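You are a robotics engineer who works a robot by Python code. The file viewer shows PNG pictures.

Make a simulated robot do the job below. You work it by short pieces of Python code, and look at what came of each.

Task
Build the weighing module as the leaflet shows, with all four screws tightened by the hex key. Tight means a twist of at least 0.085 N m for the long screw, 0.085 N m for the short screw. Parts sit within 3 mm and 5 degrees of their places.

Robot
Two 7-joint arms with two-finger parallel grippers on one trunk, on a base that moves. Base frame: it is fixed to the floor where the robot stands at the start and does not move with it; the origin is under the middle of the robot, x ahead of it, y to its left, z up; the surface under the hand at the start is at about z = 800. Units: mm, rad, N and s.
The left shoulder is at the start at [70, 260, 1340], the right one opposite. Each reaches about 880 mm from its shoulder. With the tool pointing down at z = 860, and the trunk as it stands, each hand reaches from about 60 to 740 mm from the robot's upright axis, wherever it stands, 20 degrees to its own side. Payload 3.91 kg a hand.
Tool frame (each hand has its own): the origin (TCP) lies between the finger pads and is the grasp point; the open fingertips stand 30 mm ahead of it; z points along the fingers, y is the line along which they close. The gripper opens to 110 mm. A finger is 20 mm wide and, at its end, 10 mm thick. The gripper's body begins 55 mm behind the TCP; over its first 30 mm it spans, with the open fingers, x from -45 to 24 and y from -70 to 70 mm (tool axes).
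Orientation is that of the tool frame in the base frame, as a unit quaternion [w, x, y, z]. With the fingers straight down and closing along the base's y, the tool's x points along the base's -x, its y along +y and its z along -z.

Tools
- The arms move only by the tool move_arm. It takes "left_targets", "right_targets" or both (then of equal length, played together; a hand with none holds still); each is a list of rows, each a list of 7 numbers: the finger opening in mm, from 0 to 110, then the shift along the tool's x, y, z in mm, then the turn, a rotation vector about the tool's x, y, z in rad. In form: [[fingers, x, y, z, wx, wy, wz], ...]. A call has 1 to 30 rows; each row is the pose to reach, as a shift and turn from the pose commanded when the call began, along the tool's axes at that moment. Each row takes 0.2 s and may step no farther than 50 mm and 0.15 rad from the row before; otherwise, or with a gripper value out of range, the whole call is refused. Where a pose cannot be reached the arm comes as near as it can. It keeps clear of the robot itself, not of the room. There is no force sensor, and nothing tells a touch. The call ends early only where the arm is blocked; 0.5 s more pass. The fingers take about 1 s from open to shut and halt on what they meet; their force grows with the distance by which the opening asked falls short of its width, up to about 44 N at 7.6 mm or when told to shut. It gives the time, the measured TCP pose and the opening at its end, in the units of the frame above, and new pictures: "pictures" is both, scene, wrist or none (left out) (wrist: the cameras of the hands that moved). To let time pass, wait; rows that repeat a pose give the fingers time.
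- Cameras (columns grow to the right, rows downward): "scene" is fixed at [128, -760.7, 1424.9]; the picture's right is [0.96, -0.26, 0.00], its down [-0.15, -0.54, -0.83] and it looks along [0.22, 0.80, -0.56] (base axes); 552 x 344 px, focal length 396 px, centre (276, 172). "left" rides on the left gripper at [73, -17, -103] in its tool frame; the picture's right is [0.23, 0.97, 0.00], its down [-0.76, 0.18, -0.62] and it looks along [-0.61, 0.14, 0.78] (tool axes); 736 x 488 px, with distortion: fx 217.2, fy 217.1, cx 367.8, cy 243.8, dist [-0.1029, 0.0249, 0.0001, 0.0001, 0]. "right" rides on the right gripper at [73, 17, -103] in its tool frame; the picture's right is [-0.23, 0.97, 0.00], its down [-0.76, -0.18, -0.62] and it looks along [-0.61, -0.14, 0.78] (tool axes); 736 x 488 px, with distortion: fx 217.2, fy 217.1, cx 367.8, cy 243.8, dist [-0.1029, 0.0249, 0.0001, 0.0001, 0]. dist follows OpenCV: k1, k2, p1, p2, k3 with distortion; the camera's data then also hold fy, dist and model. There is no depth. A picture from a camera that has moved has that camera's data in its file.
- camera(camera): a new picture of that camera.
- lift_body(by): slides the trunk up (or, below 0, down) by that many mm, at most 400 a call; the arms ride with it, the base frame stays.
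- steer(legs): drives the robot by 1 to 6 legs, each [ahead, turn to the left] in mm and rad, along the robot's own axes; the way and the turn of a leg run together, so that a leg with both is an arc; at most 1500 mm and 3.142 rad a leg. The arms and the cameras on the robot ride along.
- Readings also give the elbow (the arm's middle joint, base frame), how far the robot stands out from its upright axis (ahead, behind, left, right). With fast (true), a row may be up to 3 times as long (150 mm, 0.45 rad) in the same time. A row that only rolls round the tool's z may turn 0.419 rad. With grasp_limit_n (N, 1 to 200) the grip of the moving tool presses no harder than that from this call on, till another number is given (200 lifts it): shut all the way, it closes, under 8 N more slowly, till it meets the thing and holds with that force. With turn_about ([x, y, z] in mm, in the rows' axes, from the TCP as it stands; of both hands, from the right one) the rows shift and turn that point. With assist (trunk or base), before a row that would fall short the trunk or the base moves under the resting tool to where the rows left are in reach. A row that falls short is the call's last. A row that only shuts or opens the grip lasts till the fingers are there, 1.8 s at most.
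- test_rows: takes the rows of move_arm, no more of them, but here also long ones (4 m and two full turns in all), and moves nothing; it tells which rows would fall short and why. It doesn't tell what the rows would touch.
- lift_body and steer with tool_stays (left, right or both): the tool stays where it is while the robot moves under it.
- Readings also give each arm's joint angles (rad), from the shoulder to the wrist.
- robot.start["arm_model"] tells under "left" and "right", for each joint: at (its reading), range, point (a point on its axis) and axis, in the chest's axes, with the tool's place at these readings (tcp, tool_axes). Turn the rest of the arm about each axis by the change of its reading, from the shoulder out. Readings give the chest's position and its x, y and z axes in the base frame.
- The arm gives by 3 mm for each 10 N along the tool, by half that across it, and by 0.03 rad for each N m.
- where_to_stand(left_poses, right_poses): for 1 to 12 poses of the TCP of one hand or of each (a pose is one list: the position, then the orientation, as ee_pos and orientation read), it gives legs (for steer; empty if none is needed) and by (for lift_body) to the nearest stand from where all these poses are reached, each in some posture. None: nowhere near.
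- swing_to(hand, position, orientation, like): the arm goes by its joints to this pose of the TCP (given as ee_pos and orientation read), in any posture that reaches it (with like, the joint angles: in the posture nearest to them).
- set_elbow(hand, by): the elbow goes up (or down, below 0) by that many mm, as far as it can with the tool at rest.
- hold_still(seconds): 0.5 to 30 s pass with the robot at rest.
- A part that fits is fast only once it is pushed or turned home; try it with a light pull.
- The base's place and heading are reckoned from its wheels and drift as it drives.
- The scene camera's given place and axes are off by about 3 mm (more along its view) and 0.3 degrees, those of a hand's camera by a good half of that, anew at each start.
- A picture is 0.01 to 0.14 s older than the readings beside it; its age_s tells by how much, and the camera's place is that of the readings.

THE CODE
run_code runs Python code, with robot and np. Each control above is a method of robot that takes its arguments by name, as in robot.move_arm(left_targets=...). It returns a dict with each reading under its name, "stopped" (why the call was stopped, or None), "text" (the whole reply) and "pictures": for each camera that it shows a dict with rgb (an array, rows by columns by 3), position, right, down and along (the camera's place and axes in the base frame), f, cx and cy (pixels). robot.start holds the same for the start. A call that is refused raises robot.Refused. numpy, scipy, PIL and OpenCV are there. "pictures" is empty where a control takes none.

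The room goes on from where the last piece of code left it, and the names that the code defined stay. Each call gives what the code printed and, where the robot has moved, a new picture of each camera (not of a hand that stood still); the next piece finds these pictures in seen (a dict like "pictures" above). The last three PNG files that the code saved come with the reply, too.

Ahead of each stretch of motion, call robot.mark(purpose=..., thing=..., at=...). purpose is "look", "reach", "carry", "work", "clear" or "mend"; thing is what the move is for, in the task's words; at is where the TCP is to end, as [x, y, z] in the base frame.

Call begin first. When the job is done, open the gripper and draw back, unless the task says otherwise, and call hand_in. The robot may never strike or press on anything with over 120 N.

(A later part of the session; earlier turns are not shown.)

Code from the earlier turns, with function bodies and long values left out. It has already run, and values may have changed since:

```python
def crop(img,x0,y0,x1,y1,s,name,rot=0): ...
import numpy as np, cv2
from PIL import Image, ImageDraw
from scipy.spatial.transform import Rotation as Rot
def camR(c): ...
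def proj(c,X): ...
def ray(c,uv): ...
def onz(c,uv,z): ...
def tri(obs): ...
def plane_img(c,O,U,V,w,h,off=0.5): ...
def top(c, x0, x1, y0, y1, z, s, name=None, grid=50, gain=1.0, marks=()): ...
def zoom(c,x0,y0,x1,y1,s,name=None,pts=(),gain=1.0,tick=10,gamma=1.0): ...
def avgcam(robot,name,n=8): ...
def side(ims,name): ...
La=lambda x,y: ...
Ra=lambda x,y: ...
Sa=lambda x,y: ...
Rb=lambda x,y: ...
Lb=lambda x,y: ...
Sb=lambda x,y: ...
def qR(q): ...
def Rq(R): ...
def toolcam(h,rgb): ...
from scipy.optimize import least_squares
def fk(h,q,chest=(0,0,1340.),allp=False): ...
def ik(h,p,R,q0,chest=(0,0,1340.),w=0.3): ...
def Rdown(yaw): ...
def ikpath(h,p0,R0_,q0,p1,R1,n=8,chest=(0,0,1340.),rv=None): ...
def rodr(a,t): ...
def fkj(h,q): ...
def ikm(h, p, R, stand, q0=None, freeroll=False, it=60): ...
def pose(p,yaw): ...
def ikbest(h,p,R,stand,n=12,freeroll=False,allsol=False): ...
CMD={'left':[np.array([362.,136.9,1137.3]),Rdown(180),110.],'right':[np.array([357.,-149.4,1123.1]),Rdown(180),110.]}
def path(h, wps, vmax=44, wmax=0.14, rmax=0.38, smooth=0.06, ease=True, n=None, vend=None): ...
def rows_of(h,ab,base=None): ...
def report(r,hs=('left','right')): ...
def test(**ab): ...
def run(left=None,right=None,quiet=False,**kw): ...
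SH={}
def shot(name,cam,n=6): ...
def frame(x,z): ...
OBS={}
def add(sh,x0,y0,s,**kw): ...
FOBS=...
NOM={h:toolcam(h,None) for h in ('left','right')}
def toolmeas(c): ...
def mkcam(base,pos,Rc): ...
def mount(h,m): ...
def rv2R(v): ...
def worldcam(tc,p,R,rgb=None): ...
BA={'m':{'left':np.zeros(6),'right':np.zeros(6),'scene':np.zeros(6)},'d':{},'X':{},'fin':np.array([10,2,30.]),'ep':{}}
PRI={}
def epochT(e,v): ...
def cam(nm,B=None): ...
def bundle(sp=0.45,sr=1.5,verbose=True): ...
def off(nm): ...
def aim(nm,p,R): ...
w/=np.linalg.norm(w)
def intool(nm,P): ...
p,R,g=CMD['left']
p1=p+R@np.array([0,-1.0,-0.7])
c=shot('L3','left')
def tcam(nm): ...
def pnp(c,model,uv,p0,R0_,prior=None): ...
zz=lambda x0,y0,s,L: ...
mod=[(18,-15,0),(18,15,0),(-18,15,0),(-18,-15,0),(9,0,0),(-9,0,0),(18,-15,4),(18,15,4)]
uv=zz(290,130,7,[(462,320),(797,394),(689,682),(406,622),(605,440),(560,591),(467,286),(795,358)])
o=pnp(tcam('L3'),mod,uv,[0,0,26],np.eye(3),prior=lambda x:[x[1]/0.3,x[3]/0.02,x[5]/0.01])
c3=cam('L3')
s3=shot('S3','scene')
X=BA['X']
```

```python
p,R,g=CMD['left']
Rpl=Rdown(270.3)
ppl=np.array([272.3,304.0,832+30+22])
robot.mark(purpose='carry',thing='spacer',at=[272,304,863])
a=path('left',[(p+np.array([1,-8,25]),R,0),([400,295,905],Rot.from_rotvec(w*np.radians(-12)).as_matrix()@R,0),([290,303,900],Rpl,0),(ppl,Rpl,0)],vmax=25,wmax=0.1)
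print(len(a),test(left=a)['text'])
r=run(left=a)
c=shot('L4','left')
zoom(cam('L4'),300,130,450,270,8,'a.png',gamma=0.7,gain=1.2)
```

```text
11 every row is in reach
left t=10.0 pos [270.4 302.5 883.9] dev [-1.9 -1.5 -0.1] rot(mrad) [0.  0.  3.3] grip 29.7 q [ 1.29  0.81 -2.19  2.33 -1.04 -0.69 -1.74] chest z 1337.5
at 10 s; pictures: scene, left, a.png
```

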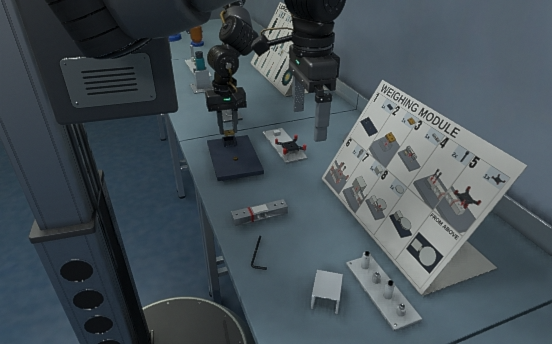

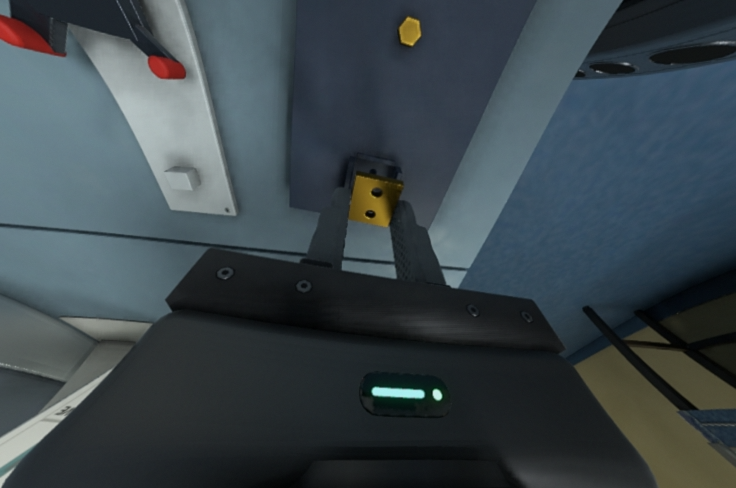

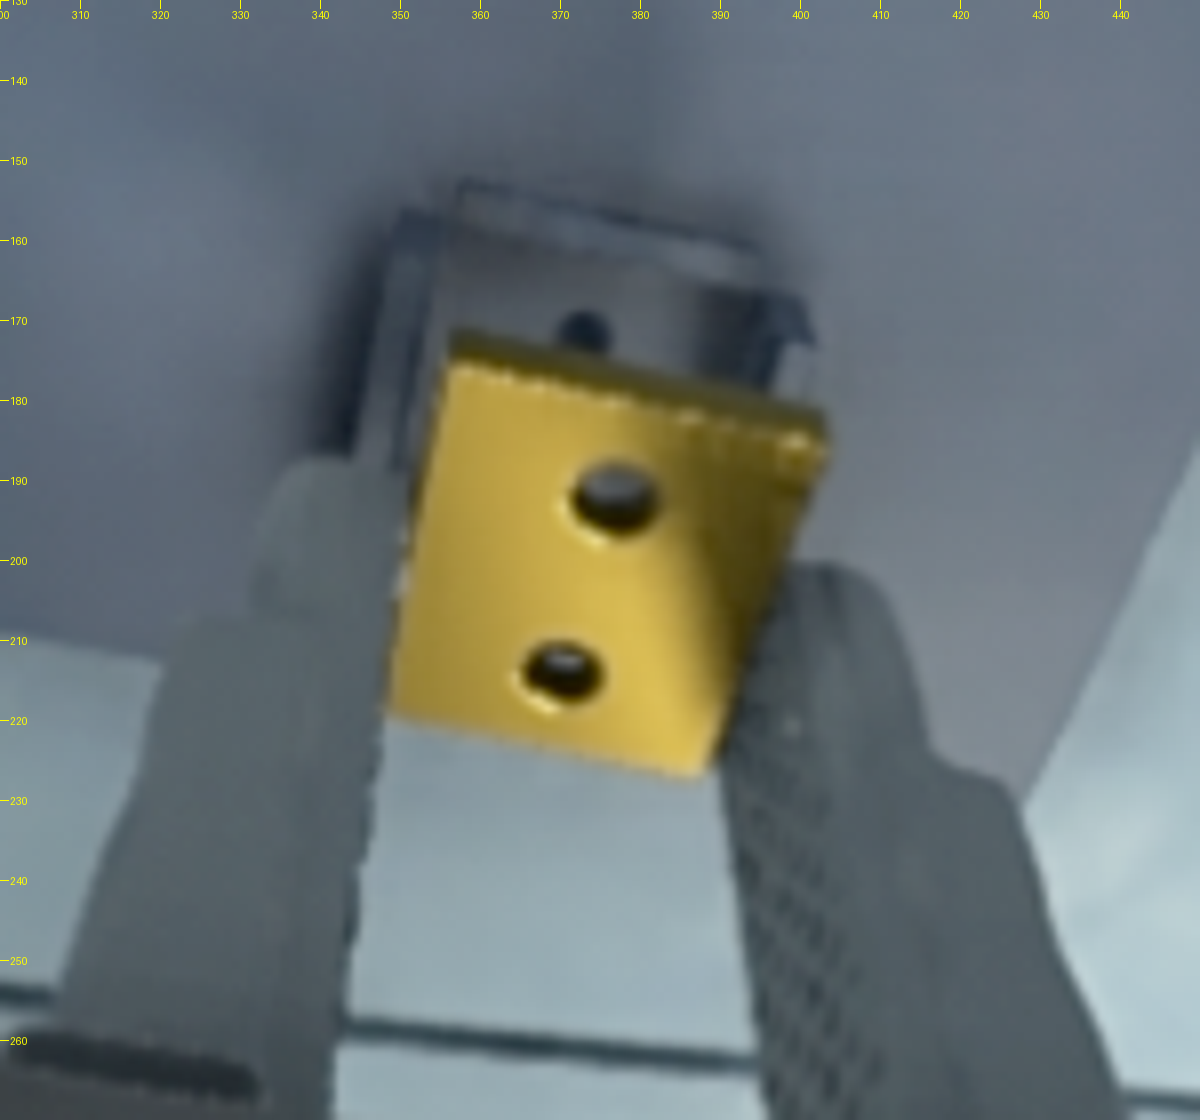

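```python
c=cam('L4')
def patches(nm,items,hw=12,s=12,name='a.png',cols=5,gamma=0.7,gain=1.2,mark=True):
    c=cam(nm); ims=[]; org={}
    for k in items:
        if isinstance(k,str): uv=proj(c,BA['X'][k])
        else: k,uv=k
        x0,y0=int(round(uv[0]))-hw,int(round(uv[1]))-hw
        im=zoom(c,x0,y0,x0+2*hw,y0+2*hw,s,gamma=gamma,gain=gain,tick=0); d=ImageDraw.Draw(im)
        q,r=(uv[0]-x0)*s,(uv[1]-y0)*s
        if mark: d.ellipse([q-1.5,r-1.5,q+1.5,r+1.5],fill=(0,255,0))
        d.text((3,3),k,fill=(255,255,0)); d.rectangle([0,0,2*hw*s-1,2*hw*s-1],outline=(0,0,0))
        j=len(ims); org[k]=(x0-(j%cols)*2*hw,y0-(j//cols)*2*hw); ims.append(im)
    W=2*hw*s; o=Image.new('RGB',(W*min(cols,len(ims)),W*((len(ims)+cols-1)//cols)))
    for j,im in enumerate(ims): o.paste(im,((j%cols)*W,(j//cols)*W))
    o.save(name); PORG[nm]=(org,s)
PORG={}
def pick(nm,**kw):
    org,s=PORG[nm]
    for k,(x,y) in kw.items(): OBS[(nm,k)]=(org[k][0]+x/s,org[k][1]+y/s)
X['pk_h1']=onz(cam('L0'),OBS[('L0','pk_h1')],817.8)
patches('L4',['base_fl','base_nl','stop','plate_fl','plate_nl','pk_h1','pk_frb','pk_fr','pk_inr','pad_nl'])
top(c,235,310,260,335,817.8,12,'b.png',grid=10,gain=2.0)
top(cam('L0'),235,310,260,335,832,12,'c.png',grid=10,gain=2.0)
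```

```text
at 10 s; pictures: a.png, b.png, c.png
```

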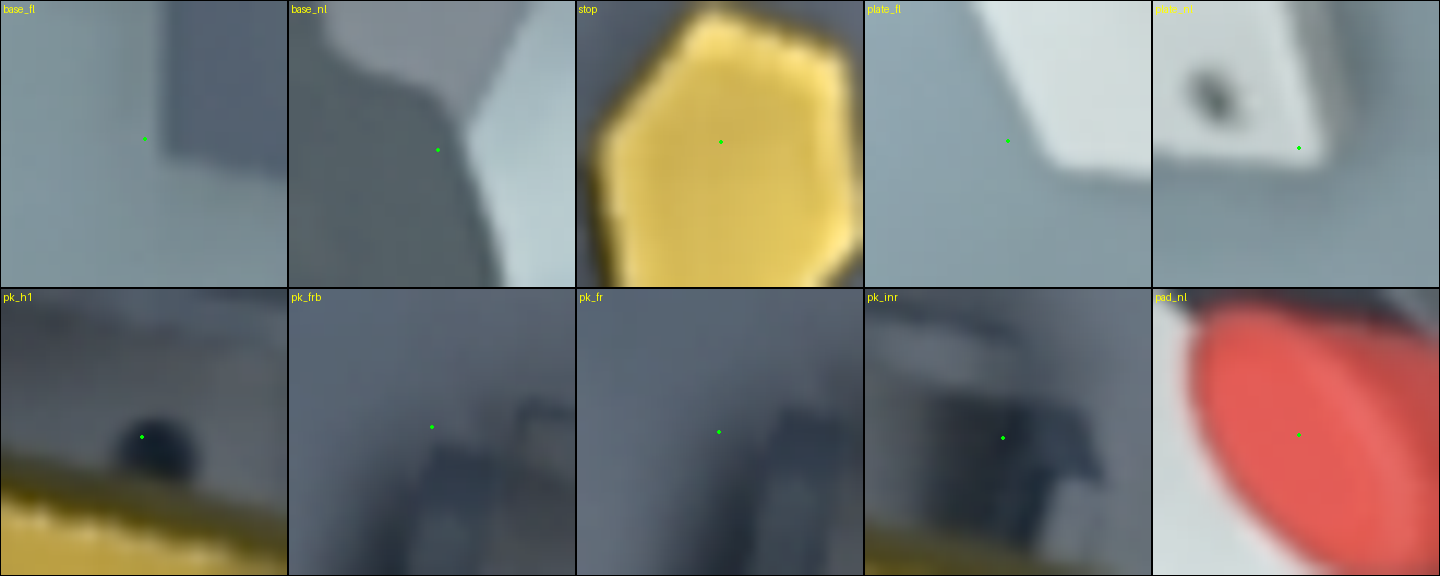

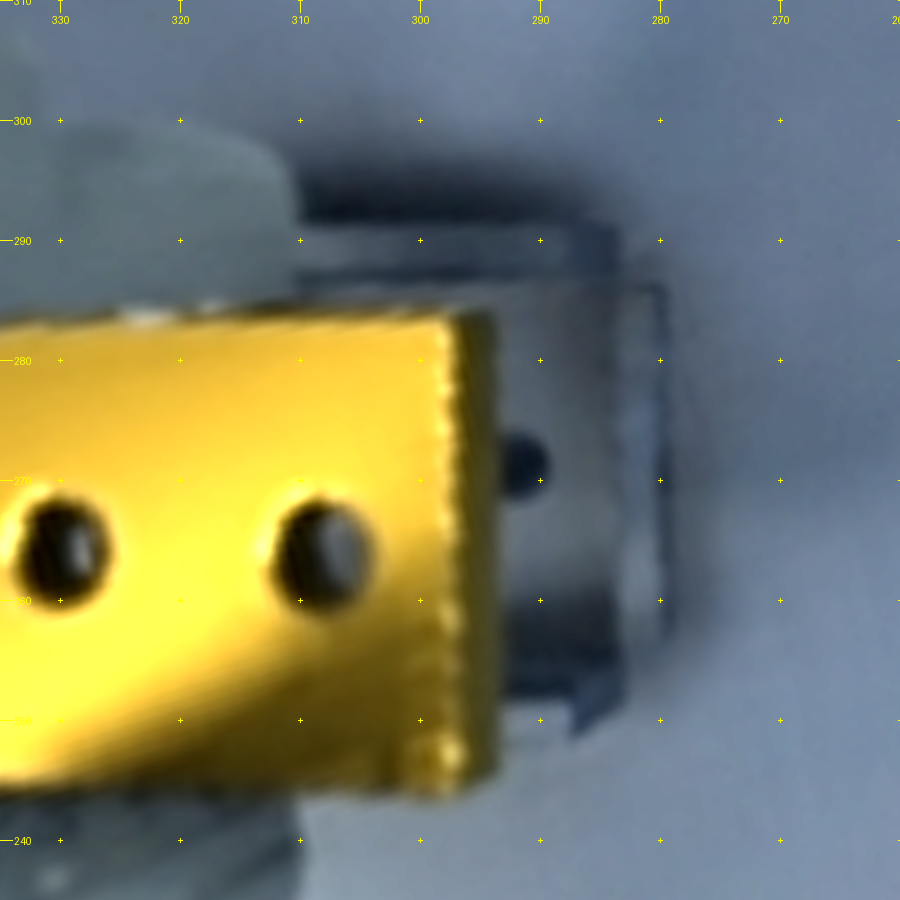

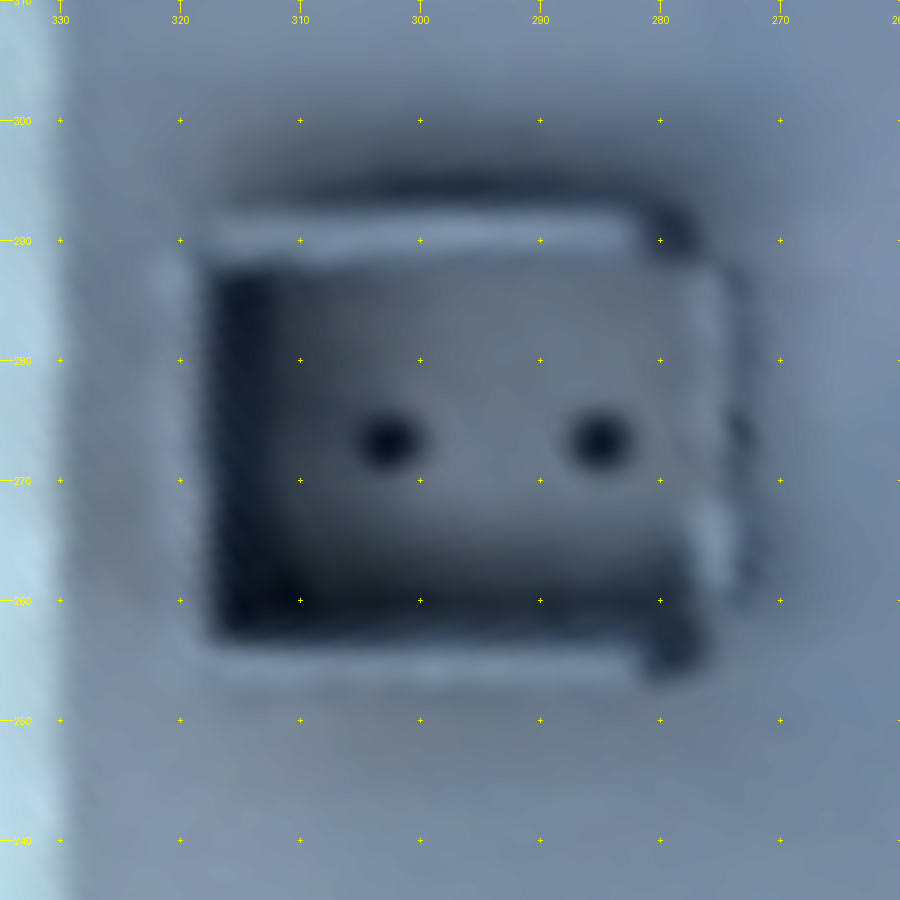

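```python
pick('L4',base_fl=(162,157),plate_fl=(1053,168),plate_nl=(1327,170),pk_h1=(157,456),pk_frb=(427,441),stop=(730,170))
OBS[('L4','stop')]=(410.2,31.5)
for k in [('L0','pk_nl'),('S0','pk_nl')]: OBS.pop(k,None)
del BA['X']['pk_nl']
add('L4',300,130,8,pk_fr=(386,256),pk_inr=(778,339),pk_onr=(817,348),pk_onrb=(800,296))
add('L2',410,40,6,pk_onr=(1142,1345))
add('L1',440,160,9,pk_onr=(1092,450))
s=bundle(sp=0.55); X=BA['X']
for k in X:
    if k.startswith('pk') or k.startswith('base') or k=='stop': print(k,X[k].round(1))
print(BA['d'],off('L4'))
def drawlines(im,c,x0,y0,s,segs,col=(0,255,0)):
    d=ImageDraw.Draw(im)
    for a,b in segs:
        Pp=(proj(c,np.linspace(a,b,8))-[x0,y0])*s; d.line([tuple(q) for q in Pp],fill=col,width=1)
    return im
def boxsegs(lo,hi,O=np.zeros(3),R=np.eye(3)):
    S=[]
    for ax in range(3):
        o=[i for i in range(3) if i!=ax]
        for a in (lo,hi):
            for b in (lo,hi):
                p=np.zeros(3);q=np.zeros(3); p[ax]=lo[ax]; q[ax]=hi[ax]; p[o[0]]=q[o[0]]=a[o[0]]; p[o[1]]=q[o[1]]=b[o[1]]; S.append((O+R@p,O+R@q))
    return S
def view(nm,x0,y0,x1,y1,s,segs=(),name=None,tool=False,**kw):
    c=tcam(nm) if tool else cam(nm); im=zoom(c,x0,y0,x1,y1,s,**kw); drawlines(im,c,x0,y0,s,segs)
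    if name: im.save(name)
    return im
Rb_=rodr([0,0,1],np.radians(0.3)); O=X['pk_h1']+Rb_@[0,9,0]; O[2]=817.9; print(O)
def pocket(O,Rb_,a=15.4,b=18.4,t=4,H=14.5):
    return boxsegs([a,-b,0],[a+t,b,H],O,Rb_)+boxsegs([-a-t,-b,0],[-a,b,H],O,Rb_)+boxsegs([-a-t,b,0],[a+t,b+t,H],O,Rb_)+boxsegs([-15,-b-t,0],[15,-b,3],O,Rb_)
sg=pocket(O,Rb_)
view('L4',335,145,415,200,16,sg,'a.png',gamma=0.6,gain=1.3)
view('L2',510,225,610,275,14,sg,'b.png',gamma=0.6,gain=1.3)
view('L1',485,178,570,240,15,sg,'c.png',gamma=0.6,gain=1.3)
```

```text
L0 rms 0.16 []
L1 rms 0.22 []
L2 rms 0.25 []
L4 rms 0.15 []
R0 rms 0.24 [('S1', [-0.1, 1.3])]
S0 rms 0.19 []
fingers [[-0.1, -0.1], [-0.5, -0.8], [-0.1, -0.0], [-0.0, 0.2], [-0.1, 0.0], [0.2, 0.5], [0.1, 0.4], [0.6, 0.7], [-0.1, -0.2], [-0.2, -0.6], [-0.1, -0.2], [0.1, 0.1], [-0.2, 0.0], [0.3, -0.1]]
{'left': array([-1.62, -1.62,  0.97,  1.78, -1.13,  1.71]), 'right': array([0.33, 0.59, 2.8 , 1.63, 2.78, 0.67]), 'scene': array([ 1.13,  1.74, -1.62,  0.11,  0.78, -0.49])} [ 9.64  1.1  29.9 ] {}
base_nr [207.8 128.9 816.8]
base_nl [207.  337.6 817.7]
base_fl [336.2 338.6 817.4]
base_fr [337.5 129.3 817. ]
base_fr_b [337.8 129.9 803. ]
stop [272.2 203.1 823.8]
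pk_fl [289.3 324.4 830.6]
pk_flb [290.1 324.  818. ]
pk_fr [292.  282.5 832.2]
pk_frb [292.  282.3 818.6]
pk_inl [253.6 320.3 831. ]
pk_inr [256.2 282.1 832.1]
base_flb [335.  339.6 803.5]
pk_h1 [271.9 290.  820.5]
pk_onr [252.4 282.2 831.9]
{'L0': array([ 0.44,  0.12,  0.3 ,  0.71, -0.75,  0.96]), 'L1': array([-0.26,  0.64, -0.03,  0.3 , -0.61,  0.29]), 'L2': array([-0.7 ,  0.2 , -0.43, -0.35, -0.31, -0.28]), 'L3': array([0., 0., 0., 0., 0., 0.]), 'L4': array([ 0.52, -0.67,  0.09, -0.41, -0.22, -1.1 ]), 'R0': array([-0.02, -0.33,  0.11, -0.01,  0.51, -1.36])} (array([-1.65, -1.37,  0.09]), array([-0., -0.,  0.]))
[271.88 298.98 817.9 ]
at 10 s; pictures: a.png, b.png, c.png
```

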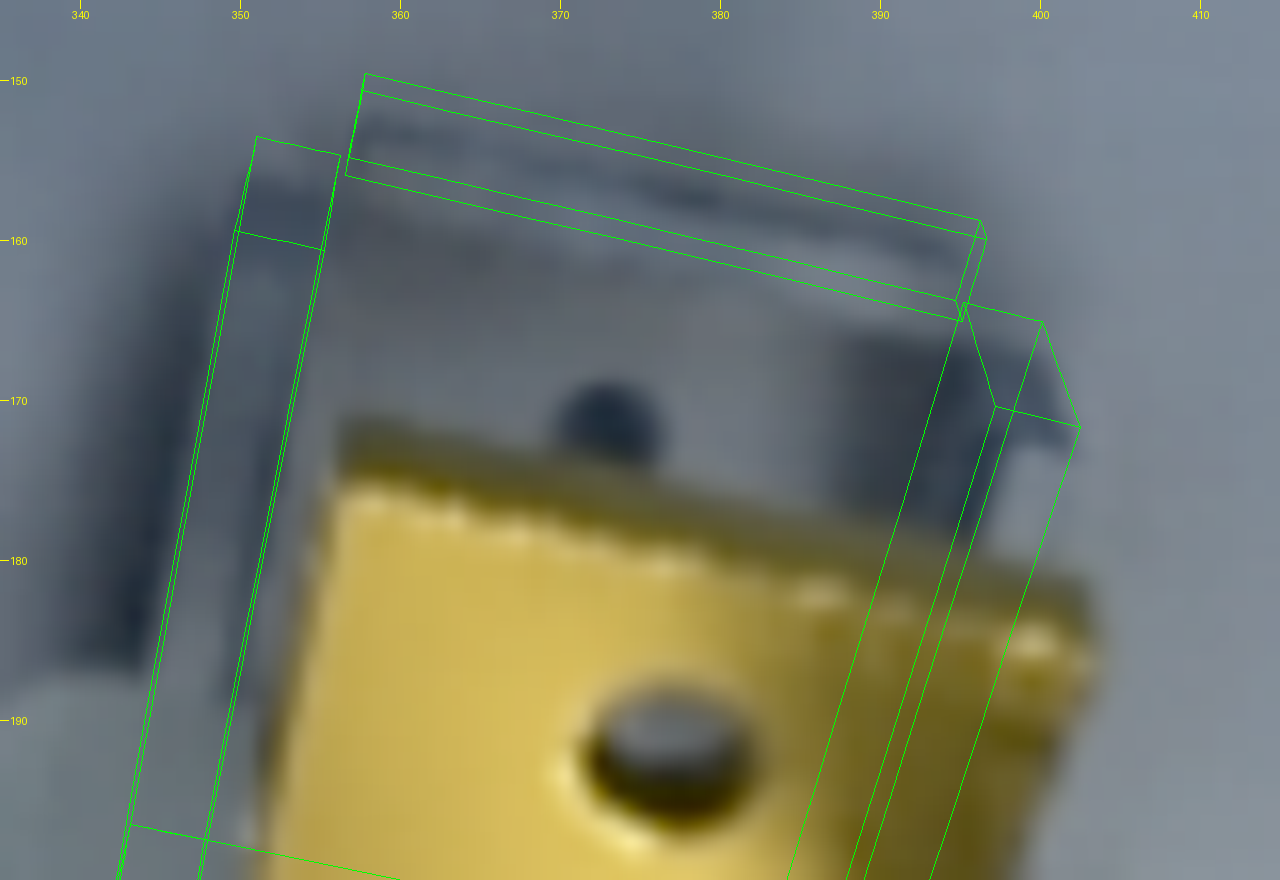

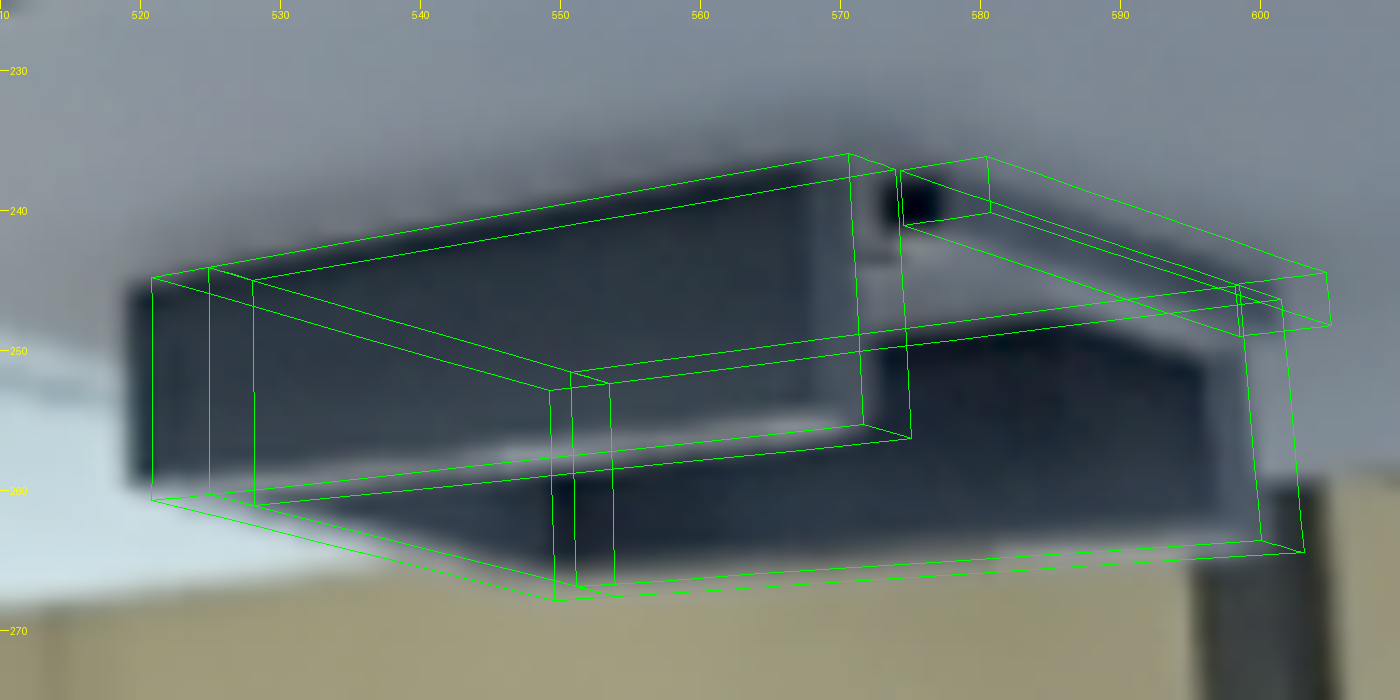

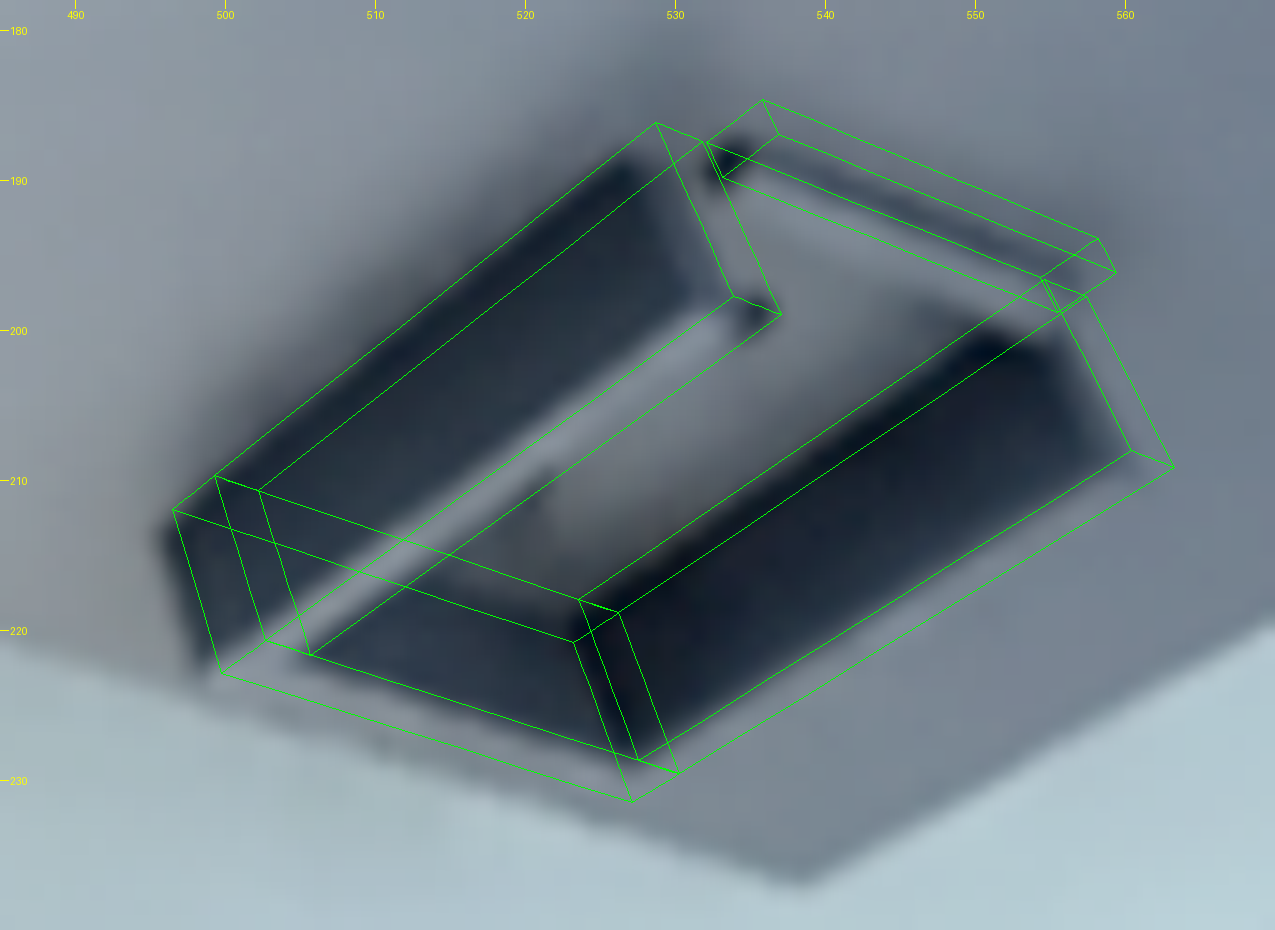

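```python
O=np.array([271.95,300.5,817.6])
uv=zz(300,130,8,[(447,366),(831,449),(706,778),(386,713),(615,501),(563,673),(452,326),(828,413)])
o=pnp(tcam('L4'),mod,uv,[0,0,26],np.eye(3),prior=lambda x:[x[1]/0.3,x[3]/0.02,x[5]/0.01]); print(o[0],np.degrees(o[2]),o[3].round(1).tolist())
sp_p,sp_R=o[0],rv2R([0,o[2][1],0]*np.ones(3))
Rt=Rdown(270.3)@rv2R(np.array([0,np.radians(-4),0]))
print('spacer tilt',np.degrees(np.arcsin((Rt@sp_R)[2,0])))
ctr=Rt@(sp_p*[1,0.5,1]+sp_R@[0,0,2])
low=min((Rt@[x,0,29.9])[2] for x in(-10,10))
pt=np.array([O[0]-ctr[0],O[1]+0.1-ctr[1],832.1+0.8-low]); print(pt,[ (pt+Rt@(sp_p+sp_R@np.array(v))) for v in ([-18,0,4],[-18,0,0],[18,0,4])])
pg,Rg=aim('L4',pt,Rt)
a=path('left',[(pg+[0,0,8],Rg,0),(pg,Rg,0)],vmax=8,wmax=0.05)
r=run(left=a)
c=shot('L5','left')
patches('L5',['base_fl','stop','plate_fl','plate_nl','pk_frb','pk_fr','pk_onr'],hw=14,s=10)
view('L5',325,150,425,240,13,pocket(O,Rb_,a=15.6),'b.png',gamma=0.6,gain=1.3)
view('L5',325,150,425,240,13,(),'c.png',gamma=0.6,gain=1.3)
```

```text
[ 5.05  0.43 26.25] [-1.27  9.54 -0.88] [[-0.1, -0.6], [0.2, -0.4], [-0.1, -0.1], [-0.8, 0.0], [-0.1, -0.1], [0.3, -0.3], [-0.0, 1.0], [0.2, 0.6]]
spacer tilt 5.5388193205764855
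[272.14 304.01 863.42] [array([271.64, 318.32, 831.16]), array([271.64, 318.71, 835.15]), array([271.83, 282.49, 834.64])]
left t=11.4 pos [272.3 306.8 864. ] dev [-1.5   1.43  0.67] rot(mrad) [-0.6  2.5  3.5] grip 29.7 q [ 1.22  0.76 -2.15  2.27 -1.12 -0.71 -1.69] chest z 1337.7
at 11 s; pictures: scene, left, a.png, b.png, c.png
```

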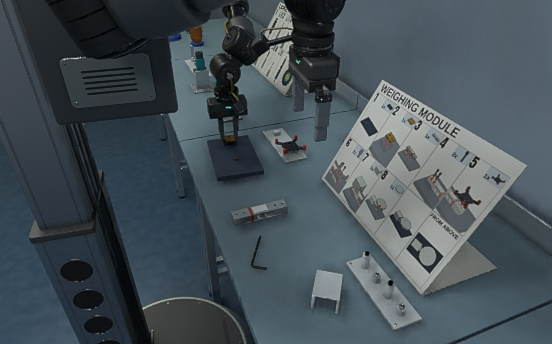

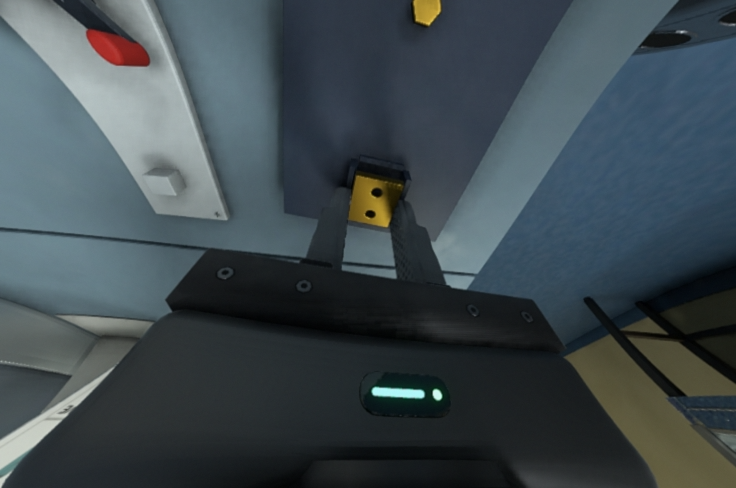

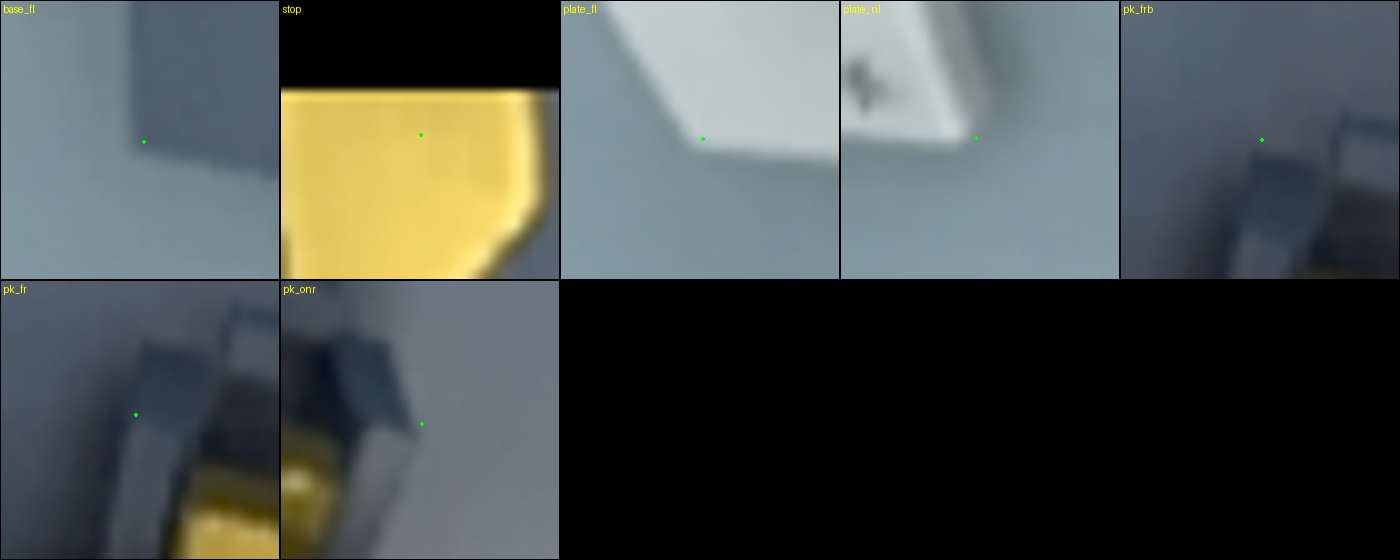

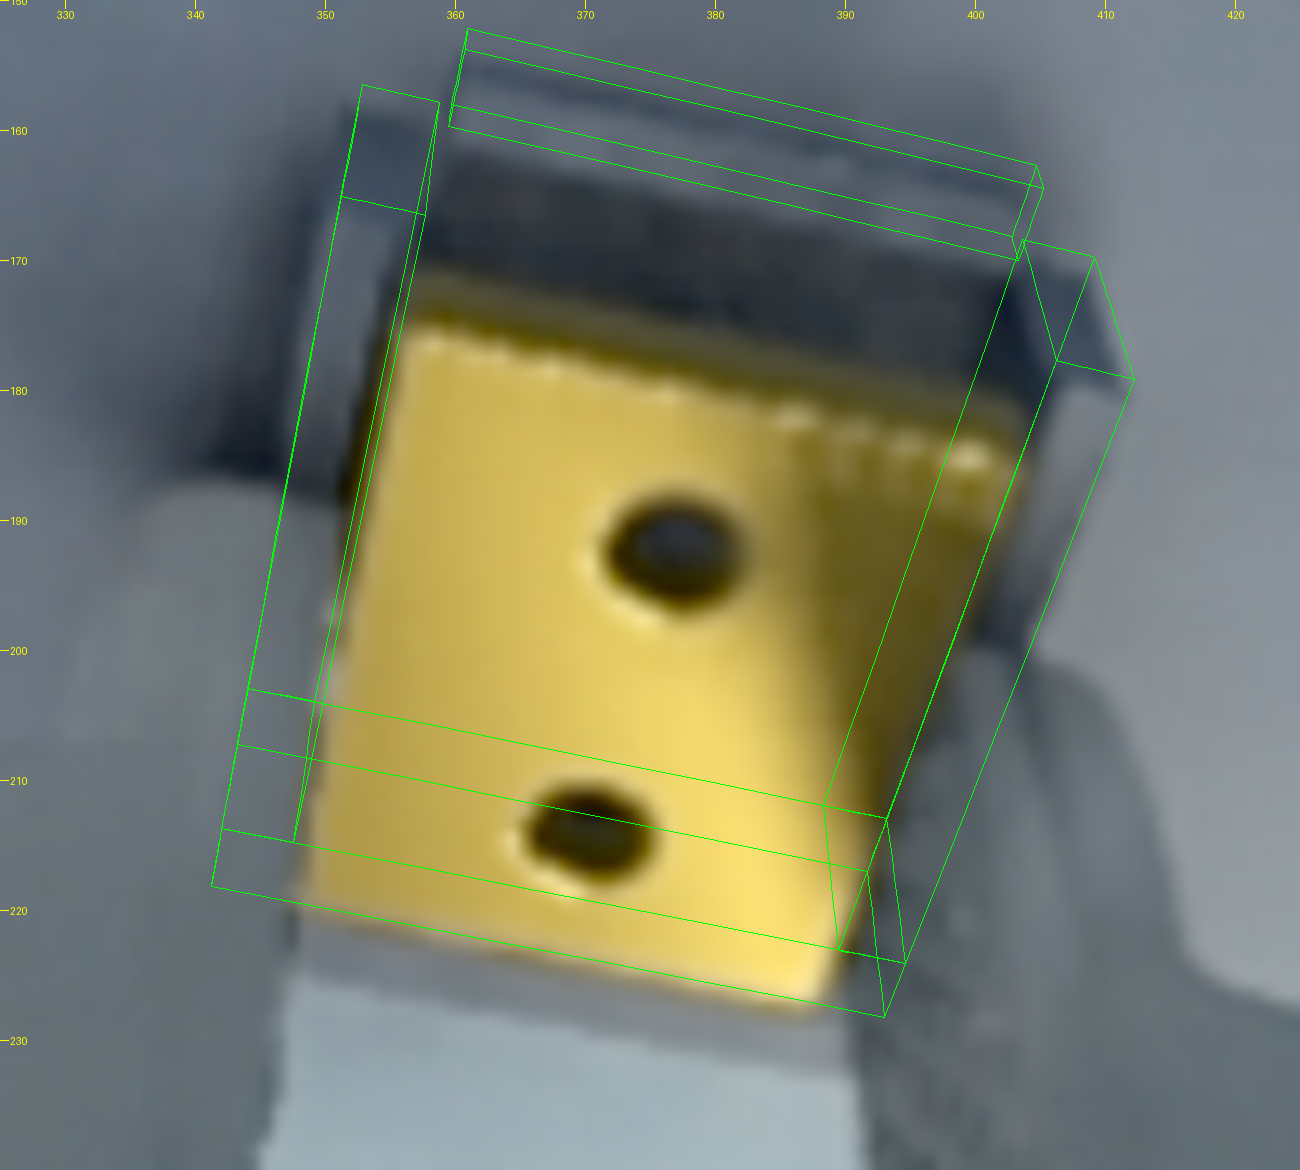

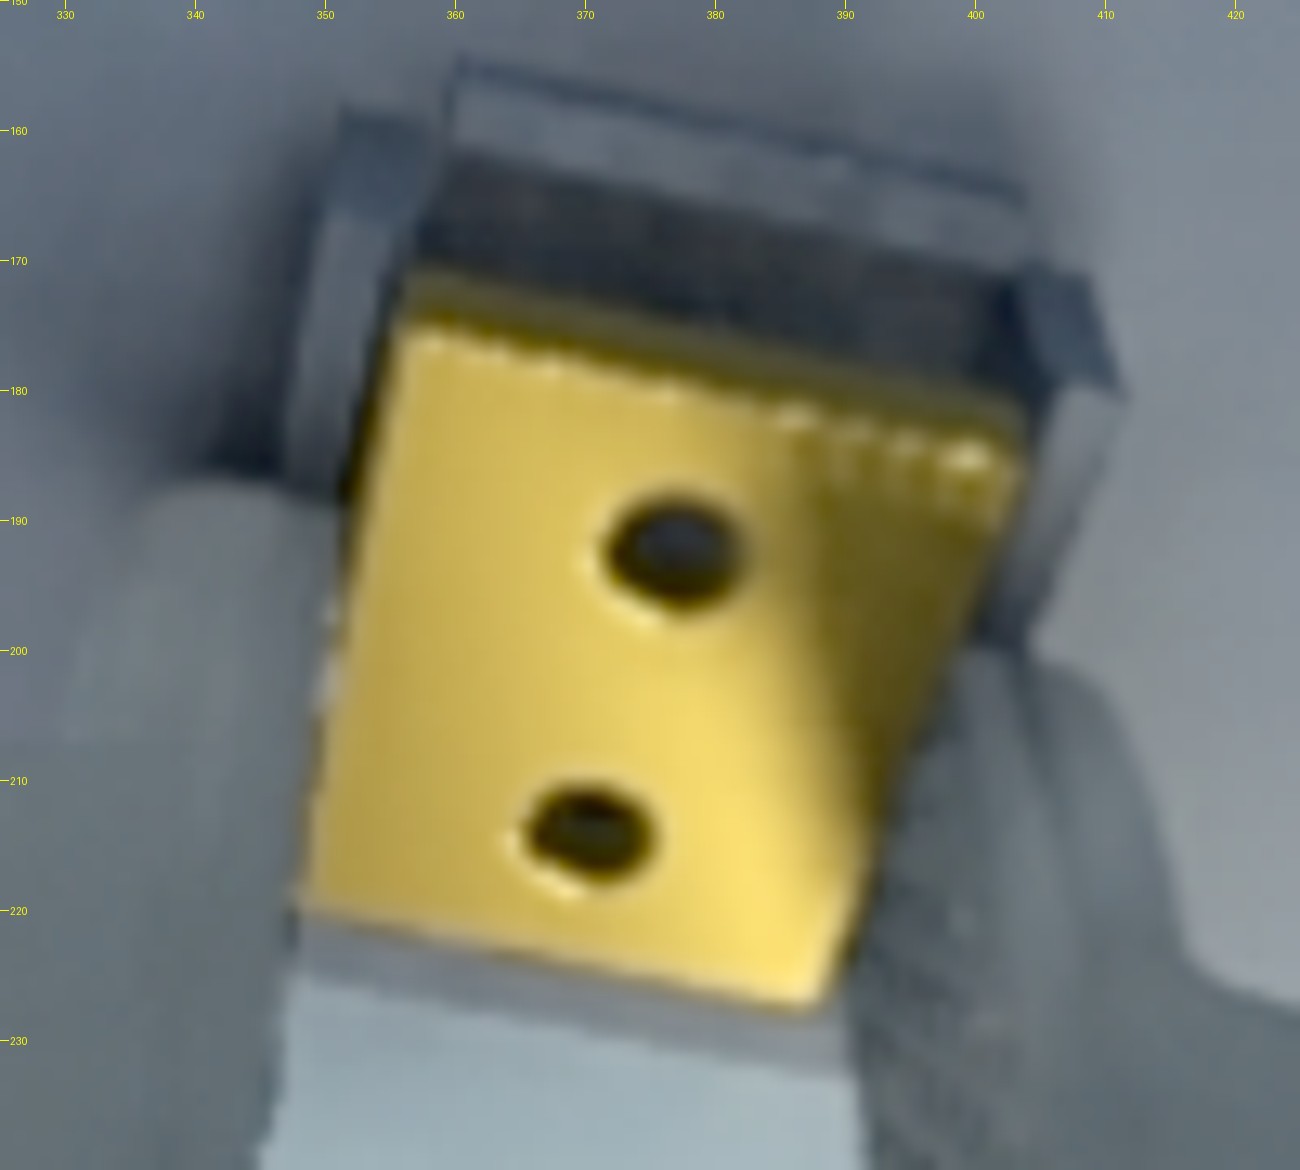

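```python
pick('L5',base_fl=(131,149),plate_fl=(692,149),plate_nl=(966,147))
add('L5',325,150,13,pk_frb=(341,106),pk_fr=(322,208),pk_onr=(1131,402),pk_onrb=(1089,273),pk_inr=(1063,385),lw_a=(455,55),lw_b=(1030,186))
PRI['pk_h1']=(np.array([272,291,817.5]),np.array([20,20,0.4]))
s=bundle(sp=0.6); X=BA['X']
for k in X:
    if k.startswith('pk') or k.startswith('base') or k=='stop': print(k,X[k].round(1))
print(BA['d'],off('L4'),off('L5'))
c=cam('L5')
o=pnp(tcam('L4'),mod,uv,[0,0,26],np.eye(3),prior=lambda x:[x[1]/0.3,x[3]/0.02,x[5]/0.01])
for v in ([-18,0,4],[-18,0,0],[18,0,4],[18,15,4],[18,-15,4]): print(v,c['tp']+c['tR']@(o[0]+o[1]@np.array(v)))
print('tips',[c['tp']+c['tR']@np.array([x,17,29.9]) for x in (-10,10)])
for nm in ('L0','L1','L2','L3','L4','L5'):
    c_=SH[nm]; print(nm,'ee-cmd',c_['ee']-c_['cmd'][0],'cam-cmd',c_['position']-c_['R']@NOM['left']['position']-c_['cmd'][0],'BA',off(nm)[0],off(nm)[1]*1000)
```

```text
L0 rms 0.17 []
L1 rms 0.21 []
L2 rms 0.26 [('pk_frb', [-0.7, 0.6])]
L4 rms 0.21 []
L5 rms 0.17 []
R0 rms 0.24 [('S1', [-0.1, 1.3])]
S0 rms 0.19 []
fingers [[-0.1, -0.0], [-0.5, -0.8], [-0.1, -0.1], [0.0, 0.2], [-0.1, 0.0], [0.2, 0.5], [0.1, 0.4], [0.6, 0.8], [-0.1, -0.2], [-0.2, -0.6], [-0.1, -0.2], [0.1, 0.1], [-0.1, 0.0], [0.3, -0.1]]
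{'left': array([-1.65, -1.67,  1.07,  1.29, -1.15,  1.75]), 'right': array([0.31, 0.56, 2.87, 1.33, 2.76, 0.68]), 'scene': array([ 1.16,  1.72, -1.9 ,  0.5 ,  0.83, -0.57])} [ 9.64  1.08 29.92] {}
base_nr [207.9 129.  816.9]
base_nl [207.1 337.7 817.9]
base_fl [336.5 338.5 817.7]
base_fr [337.6 129.4 817.1]
base_fr_b [337.9 130.  803.2]
stop [272.3 203.2 824. ]
pk_fl [289.4 324.5 830.8]
pk_flb [290.1 324.1 818.2]
pk_fr [292.2 282.4 832.4]
pk_frb [292.2 282.4 819. ]
pk_inl [253.6 320.4 831.2]
pk_inr [256.  282.4 832.2]
base_flb [335.1 339.7 803.7]
pk_h1 [271.7 291.2 817.5]
pk_onr [252.3 282.4 832.1]
pk_onrb [252.3 282.4 817.2]
{'L0': array([ 0.48,  0.12,  0.4 ,  0.57, -0.69,  0.94]), 'L1': array([-0.23,  0.72,  0.1 ,  0.39, -0.54,  0.3 ]), 'L2': array([-0.71,  0.3 , -0.28, -0.26, -0.25, -0.39]), 'L3': array([0., 0., 0., 0., 0., 0.]), 'L4': array([ 0.66, -0.57,  0.42, -0.4 , -0.22, -1.42]), 'L5': array([-0.21, -0.3 , -0.72, -0.12,  0.23,  0.41]), 'R0': array([-0.01, -0.3 ,  0.12,  0.1 ,  0.5 , -1.37])} (array([-1.51, -1.27,  0.43]), array([-0., -0.,  0.])) (array([-1.09,  0.3 , -0.77]), array([-0.,  0.,  0.]))
[-18, 0, 4] [271.68 319.94 830.19]
[-18, 0, 0] [271.77 320.34 834.17]
[18, 0, 4] [272.59 284.13 833.74]
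[18, 15, 4] [257.6  283.78 834.13]
[18, -15, 4] [287.58 284.47 833.36]
tips [array([255.52, 317.52, 833.45]), array([255.68, 297.57, 832.11])]
L0 ee-cmd [ 0.3  0.  -0.6] cam-cmd [-0.64 -0.66 -0.24] BA [ 0.35 -0.23  0.01] [-0.18  0.34  3.4 ]
L1 ee-cmd [ 1.24  0.04 -0.91] cam-cmd [ 0.79  0.58 -1.37] BA [ 0.77  1.   -1.07] [0.12 3.46 3.09]
L2 ee-cmd [ 0.64  0.15 -0.4 ] cam-cmd [ 0.47  0.33 -0.62] BA [-0.22  0.51 -0.85] [ 0.95 -2.4   3.04]
L3 ee-cmd [-0.6  -0.72 -0.84] cam-cmd [-0.08 -0.43 -1.56] BA [-0.37 -0.58 -1.19] [ 2.15 -1.71  2.89]
L4 ee-cmd [-1.9 -1.5 -0.1] cam-cmd [-2.62  0.05  0.1 ] BA [-1.51 -1.27  0.43] [-0.05 -1.53  1.23]
L5 ee-cmd [-1.5   1.43  0.67] cam-cmd [-0.36 -0.04 -0.59] BA [-1.09  0.3  -0.77] [-2.59  1.35  4.31]
at 11 s; pictures: none, as the robot has not moved
```

```python
p,R,g=CMD['left']
r=run(left=[[p+[0,-1.4,0.2],R,0]])
c=shot('L6','left')
def shiftof(a,b,box):
    x0,y0,x1,y1=box
    A=cv2.cvtColor(SH[a]['rgb'],cv2.COLOR_RGB2GRAY).astype(np.float32); B=cv2.cvtColor(SH[b]['rgb'],cv2.COLOR_RGB2GRAY).astype(np.float32)
    M=np.float32([[1,0,x0],[0,1,y0]])
    cc,M=cv2.findTransformECC(A[y0:y1,x0:x1].copy(),B,M,cv2.MOTION_TRANSLATION,(3,100,1e-6),None,1)
    return np.array([M[0,2]-x0,M[1,2]-y0]),cc
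def track(a,b,names,hw=7):
    for k in names:
        u,v=OBS[(a,k)]; x0,y0=int(u)-hw,int(v)-hw
        try:
            d,cc=shiftof(a,b,(x0,y0,x0+2*hw,y0+2*hw)); OBS[(b,k)]=(u+d[0],v+d[1]); print(k,d,round(cc,3),end='; ')
        except Exception as e: print(k,'fail')
    print()
track('L5','L6',['base_fl','plate_fl','plate_nl','pk_frb'],hw=6)
print(shiftof('L5','L6',(355,148,410,166)),shiftof('L5','L6',(362,184,390,222)))
view('L6',325,150,425,240,13,(),'c.png',gamma=0.6,gain=1.3)
```

```text
left t=11.9 pos [272.3 304.2 864. ] dev [-1.5   0.23  0.47] rot(mrad) [-0.5  2.4  6.4] grip 29.7 q [ 1.22  0.75 -2.15  2.26 -1.13 -0.71 -1.68] chest z 1337.7
base_fl [0.68 0.41] 0.998; plate_fl [0.55 0.23] 0.998; plate_nl [0.41 0.34] 0.993; pk_frb [0.59 0.61] 0.992; 
(array([0.07, 0.61], dtype=float32), 0.9831671692765339) (array([0.01, 0.02], dtype=float32), 0.9997688186961408)
at 12 s; pictures: scene, c.png
```

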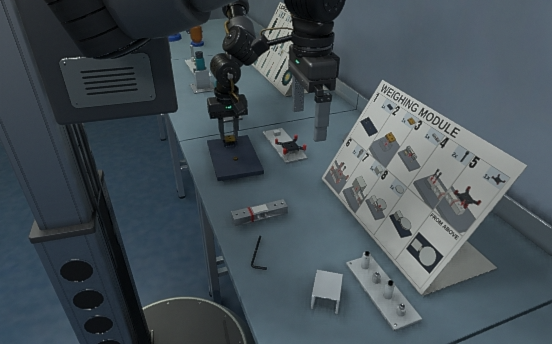

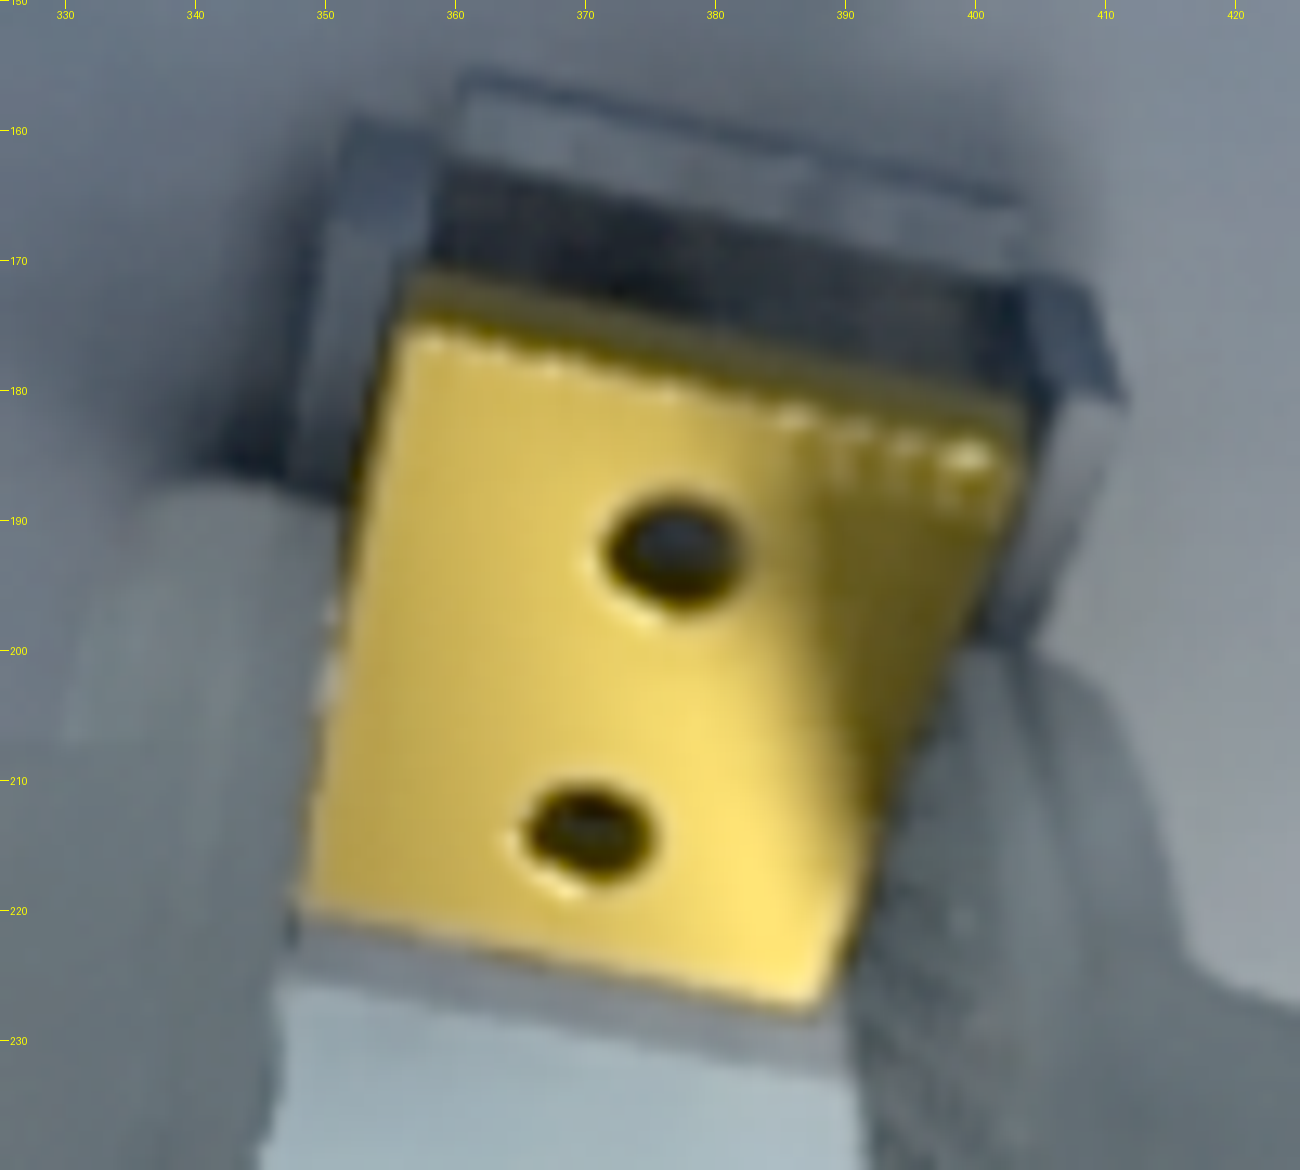

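```python
p,R,g=CMD['left']
r=run(left=[[p+[-0.2,-0.8,0.0],R,0]])
c=shot('L7','left')
track('L5','L7',['base_fl','plate_fl','plate_nl','pk_frb'],hw=6)
print(shiftof('L5','L7',(355,148,410,166)),shiftof('L5','L7',(362,184,390,222)))
view('L7',325,150,425,240,10,(),'c.png',gamma=0.6,gain=1.3)
```

```text
left t=12.6 pos [274.8 304.2 863.7] dev [1.2  1.03 0.17] rot(mrad) [-3.4 -0.3  2. ] grip 29.7 q [ 1.23  0.75 -2.15  2.27 -1.13 -0.71 -1.68] chest z 1337.7
base_fl [3.35 1.71] 0.996; plate_fl [4.65 1.06] 0.998; plate_nl [3.42 1.29] 0.99; pk_frb [3.02 2.73] 0.984; 
(array([1.86, 2.54], dtype=float32), 0.956383964742457) (array([0.01, 0.01], dtype=float32), 0.9997205433041556)
at 13 s; pictures: scene, c.png
```

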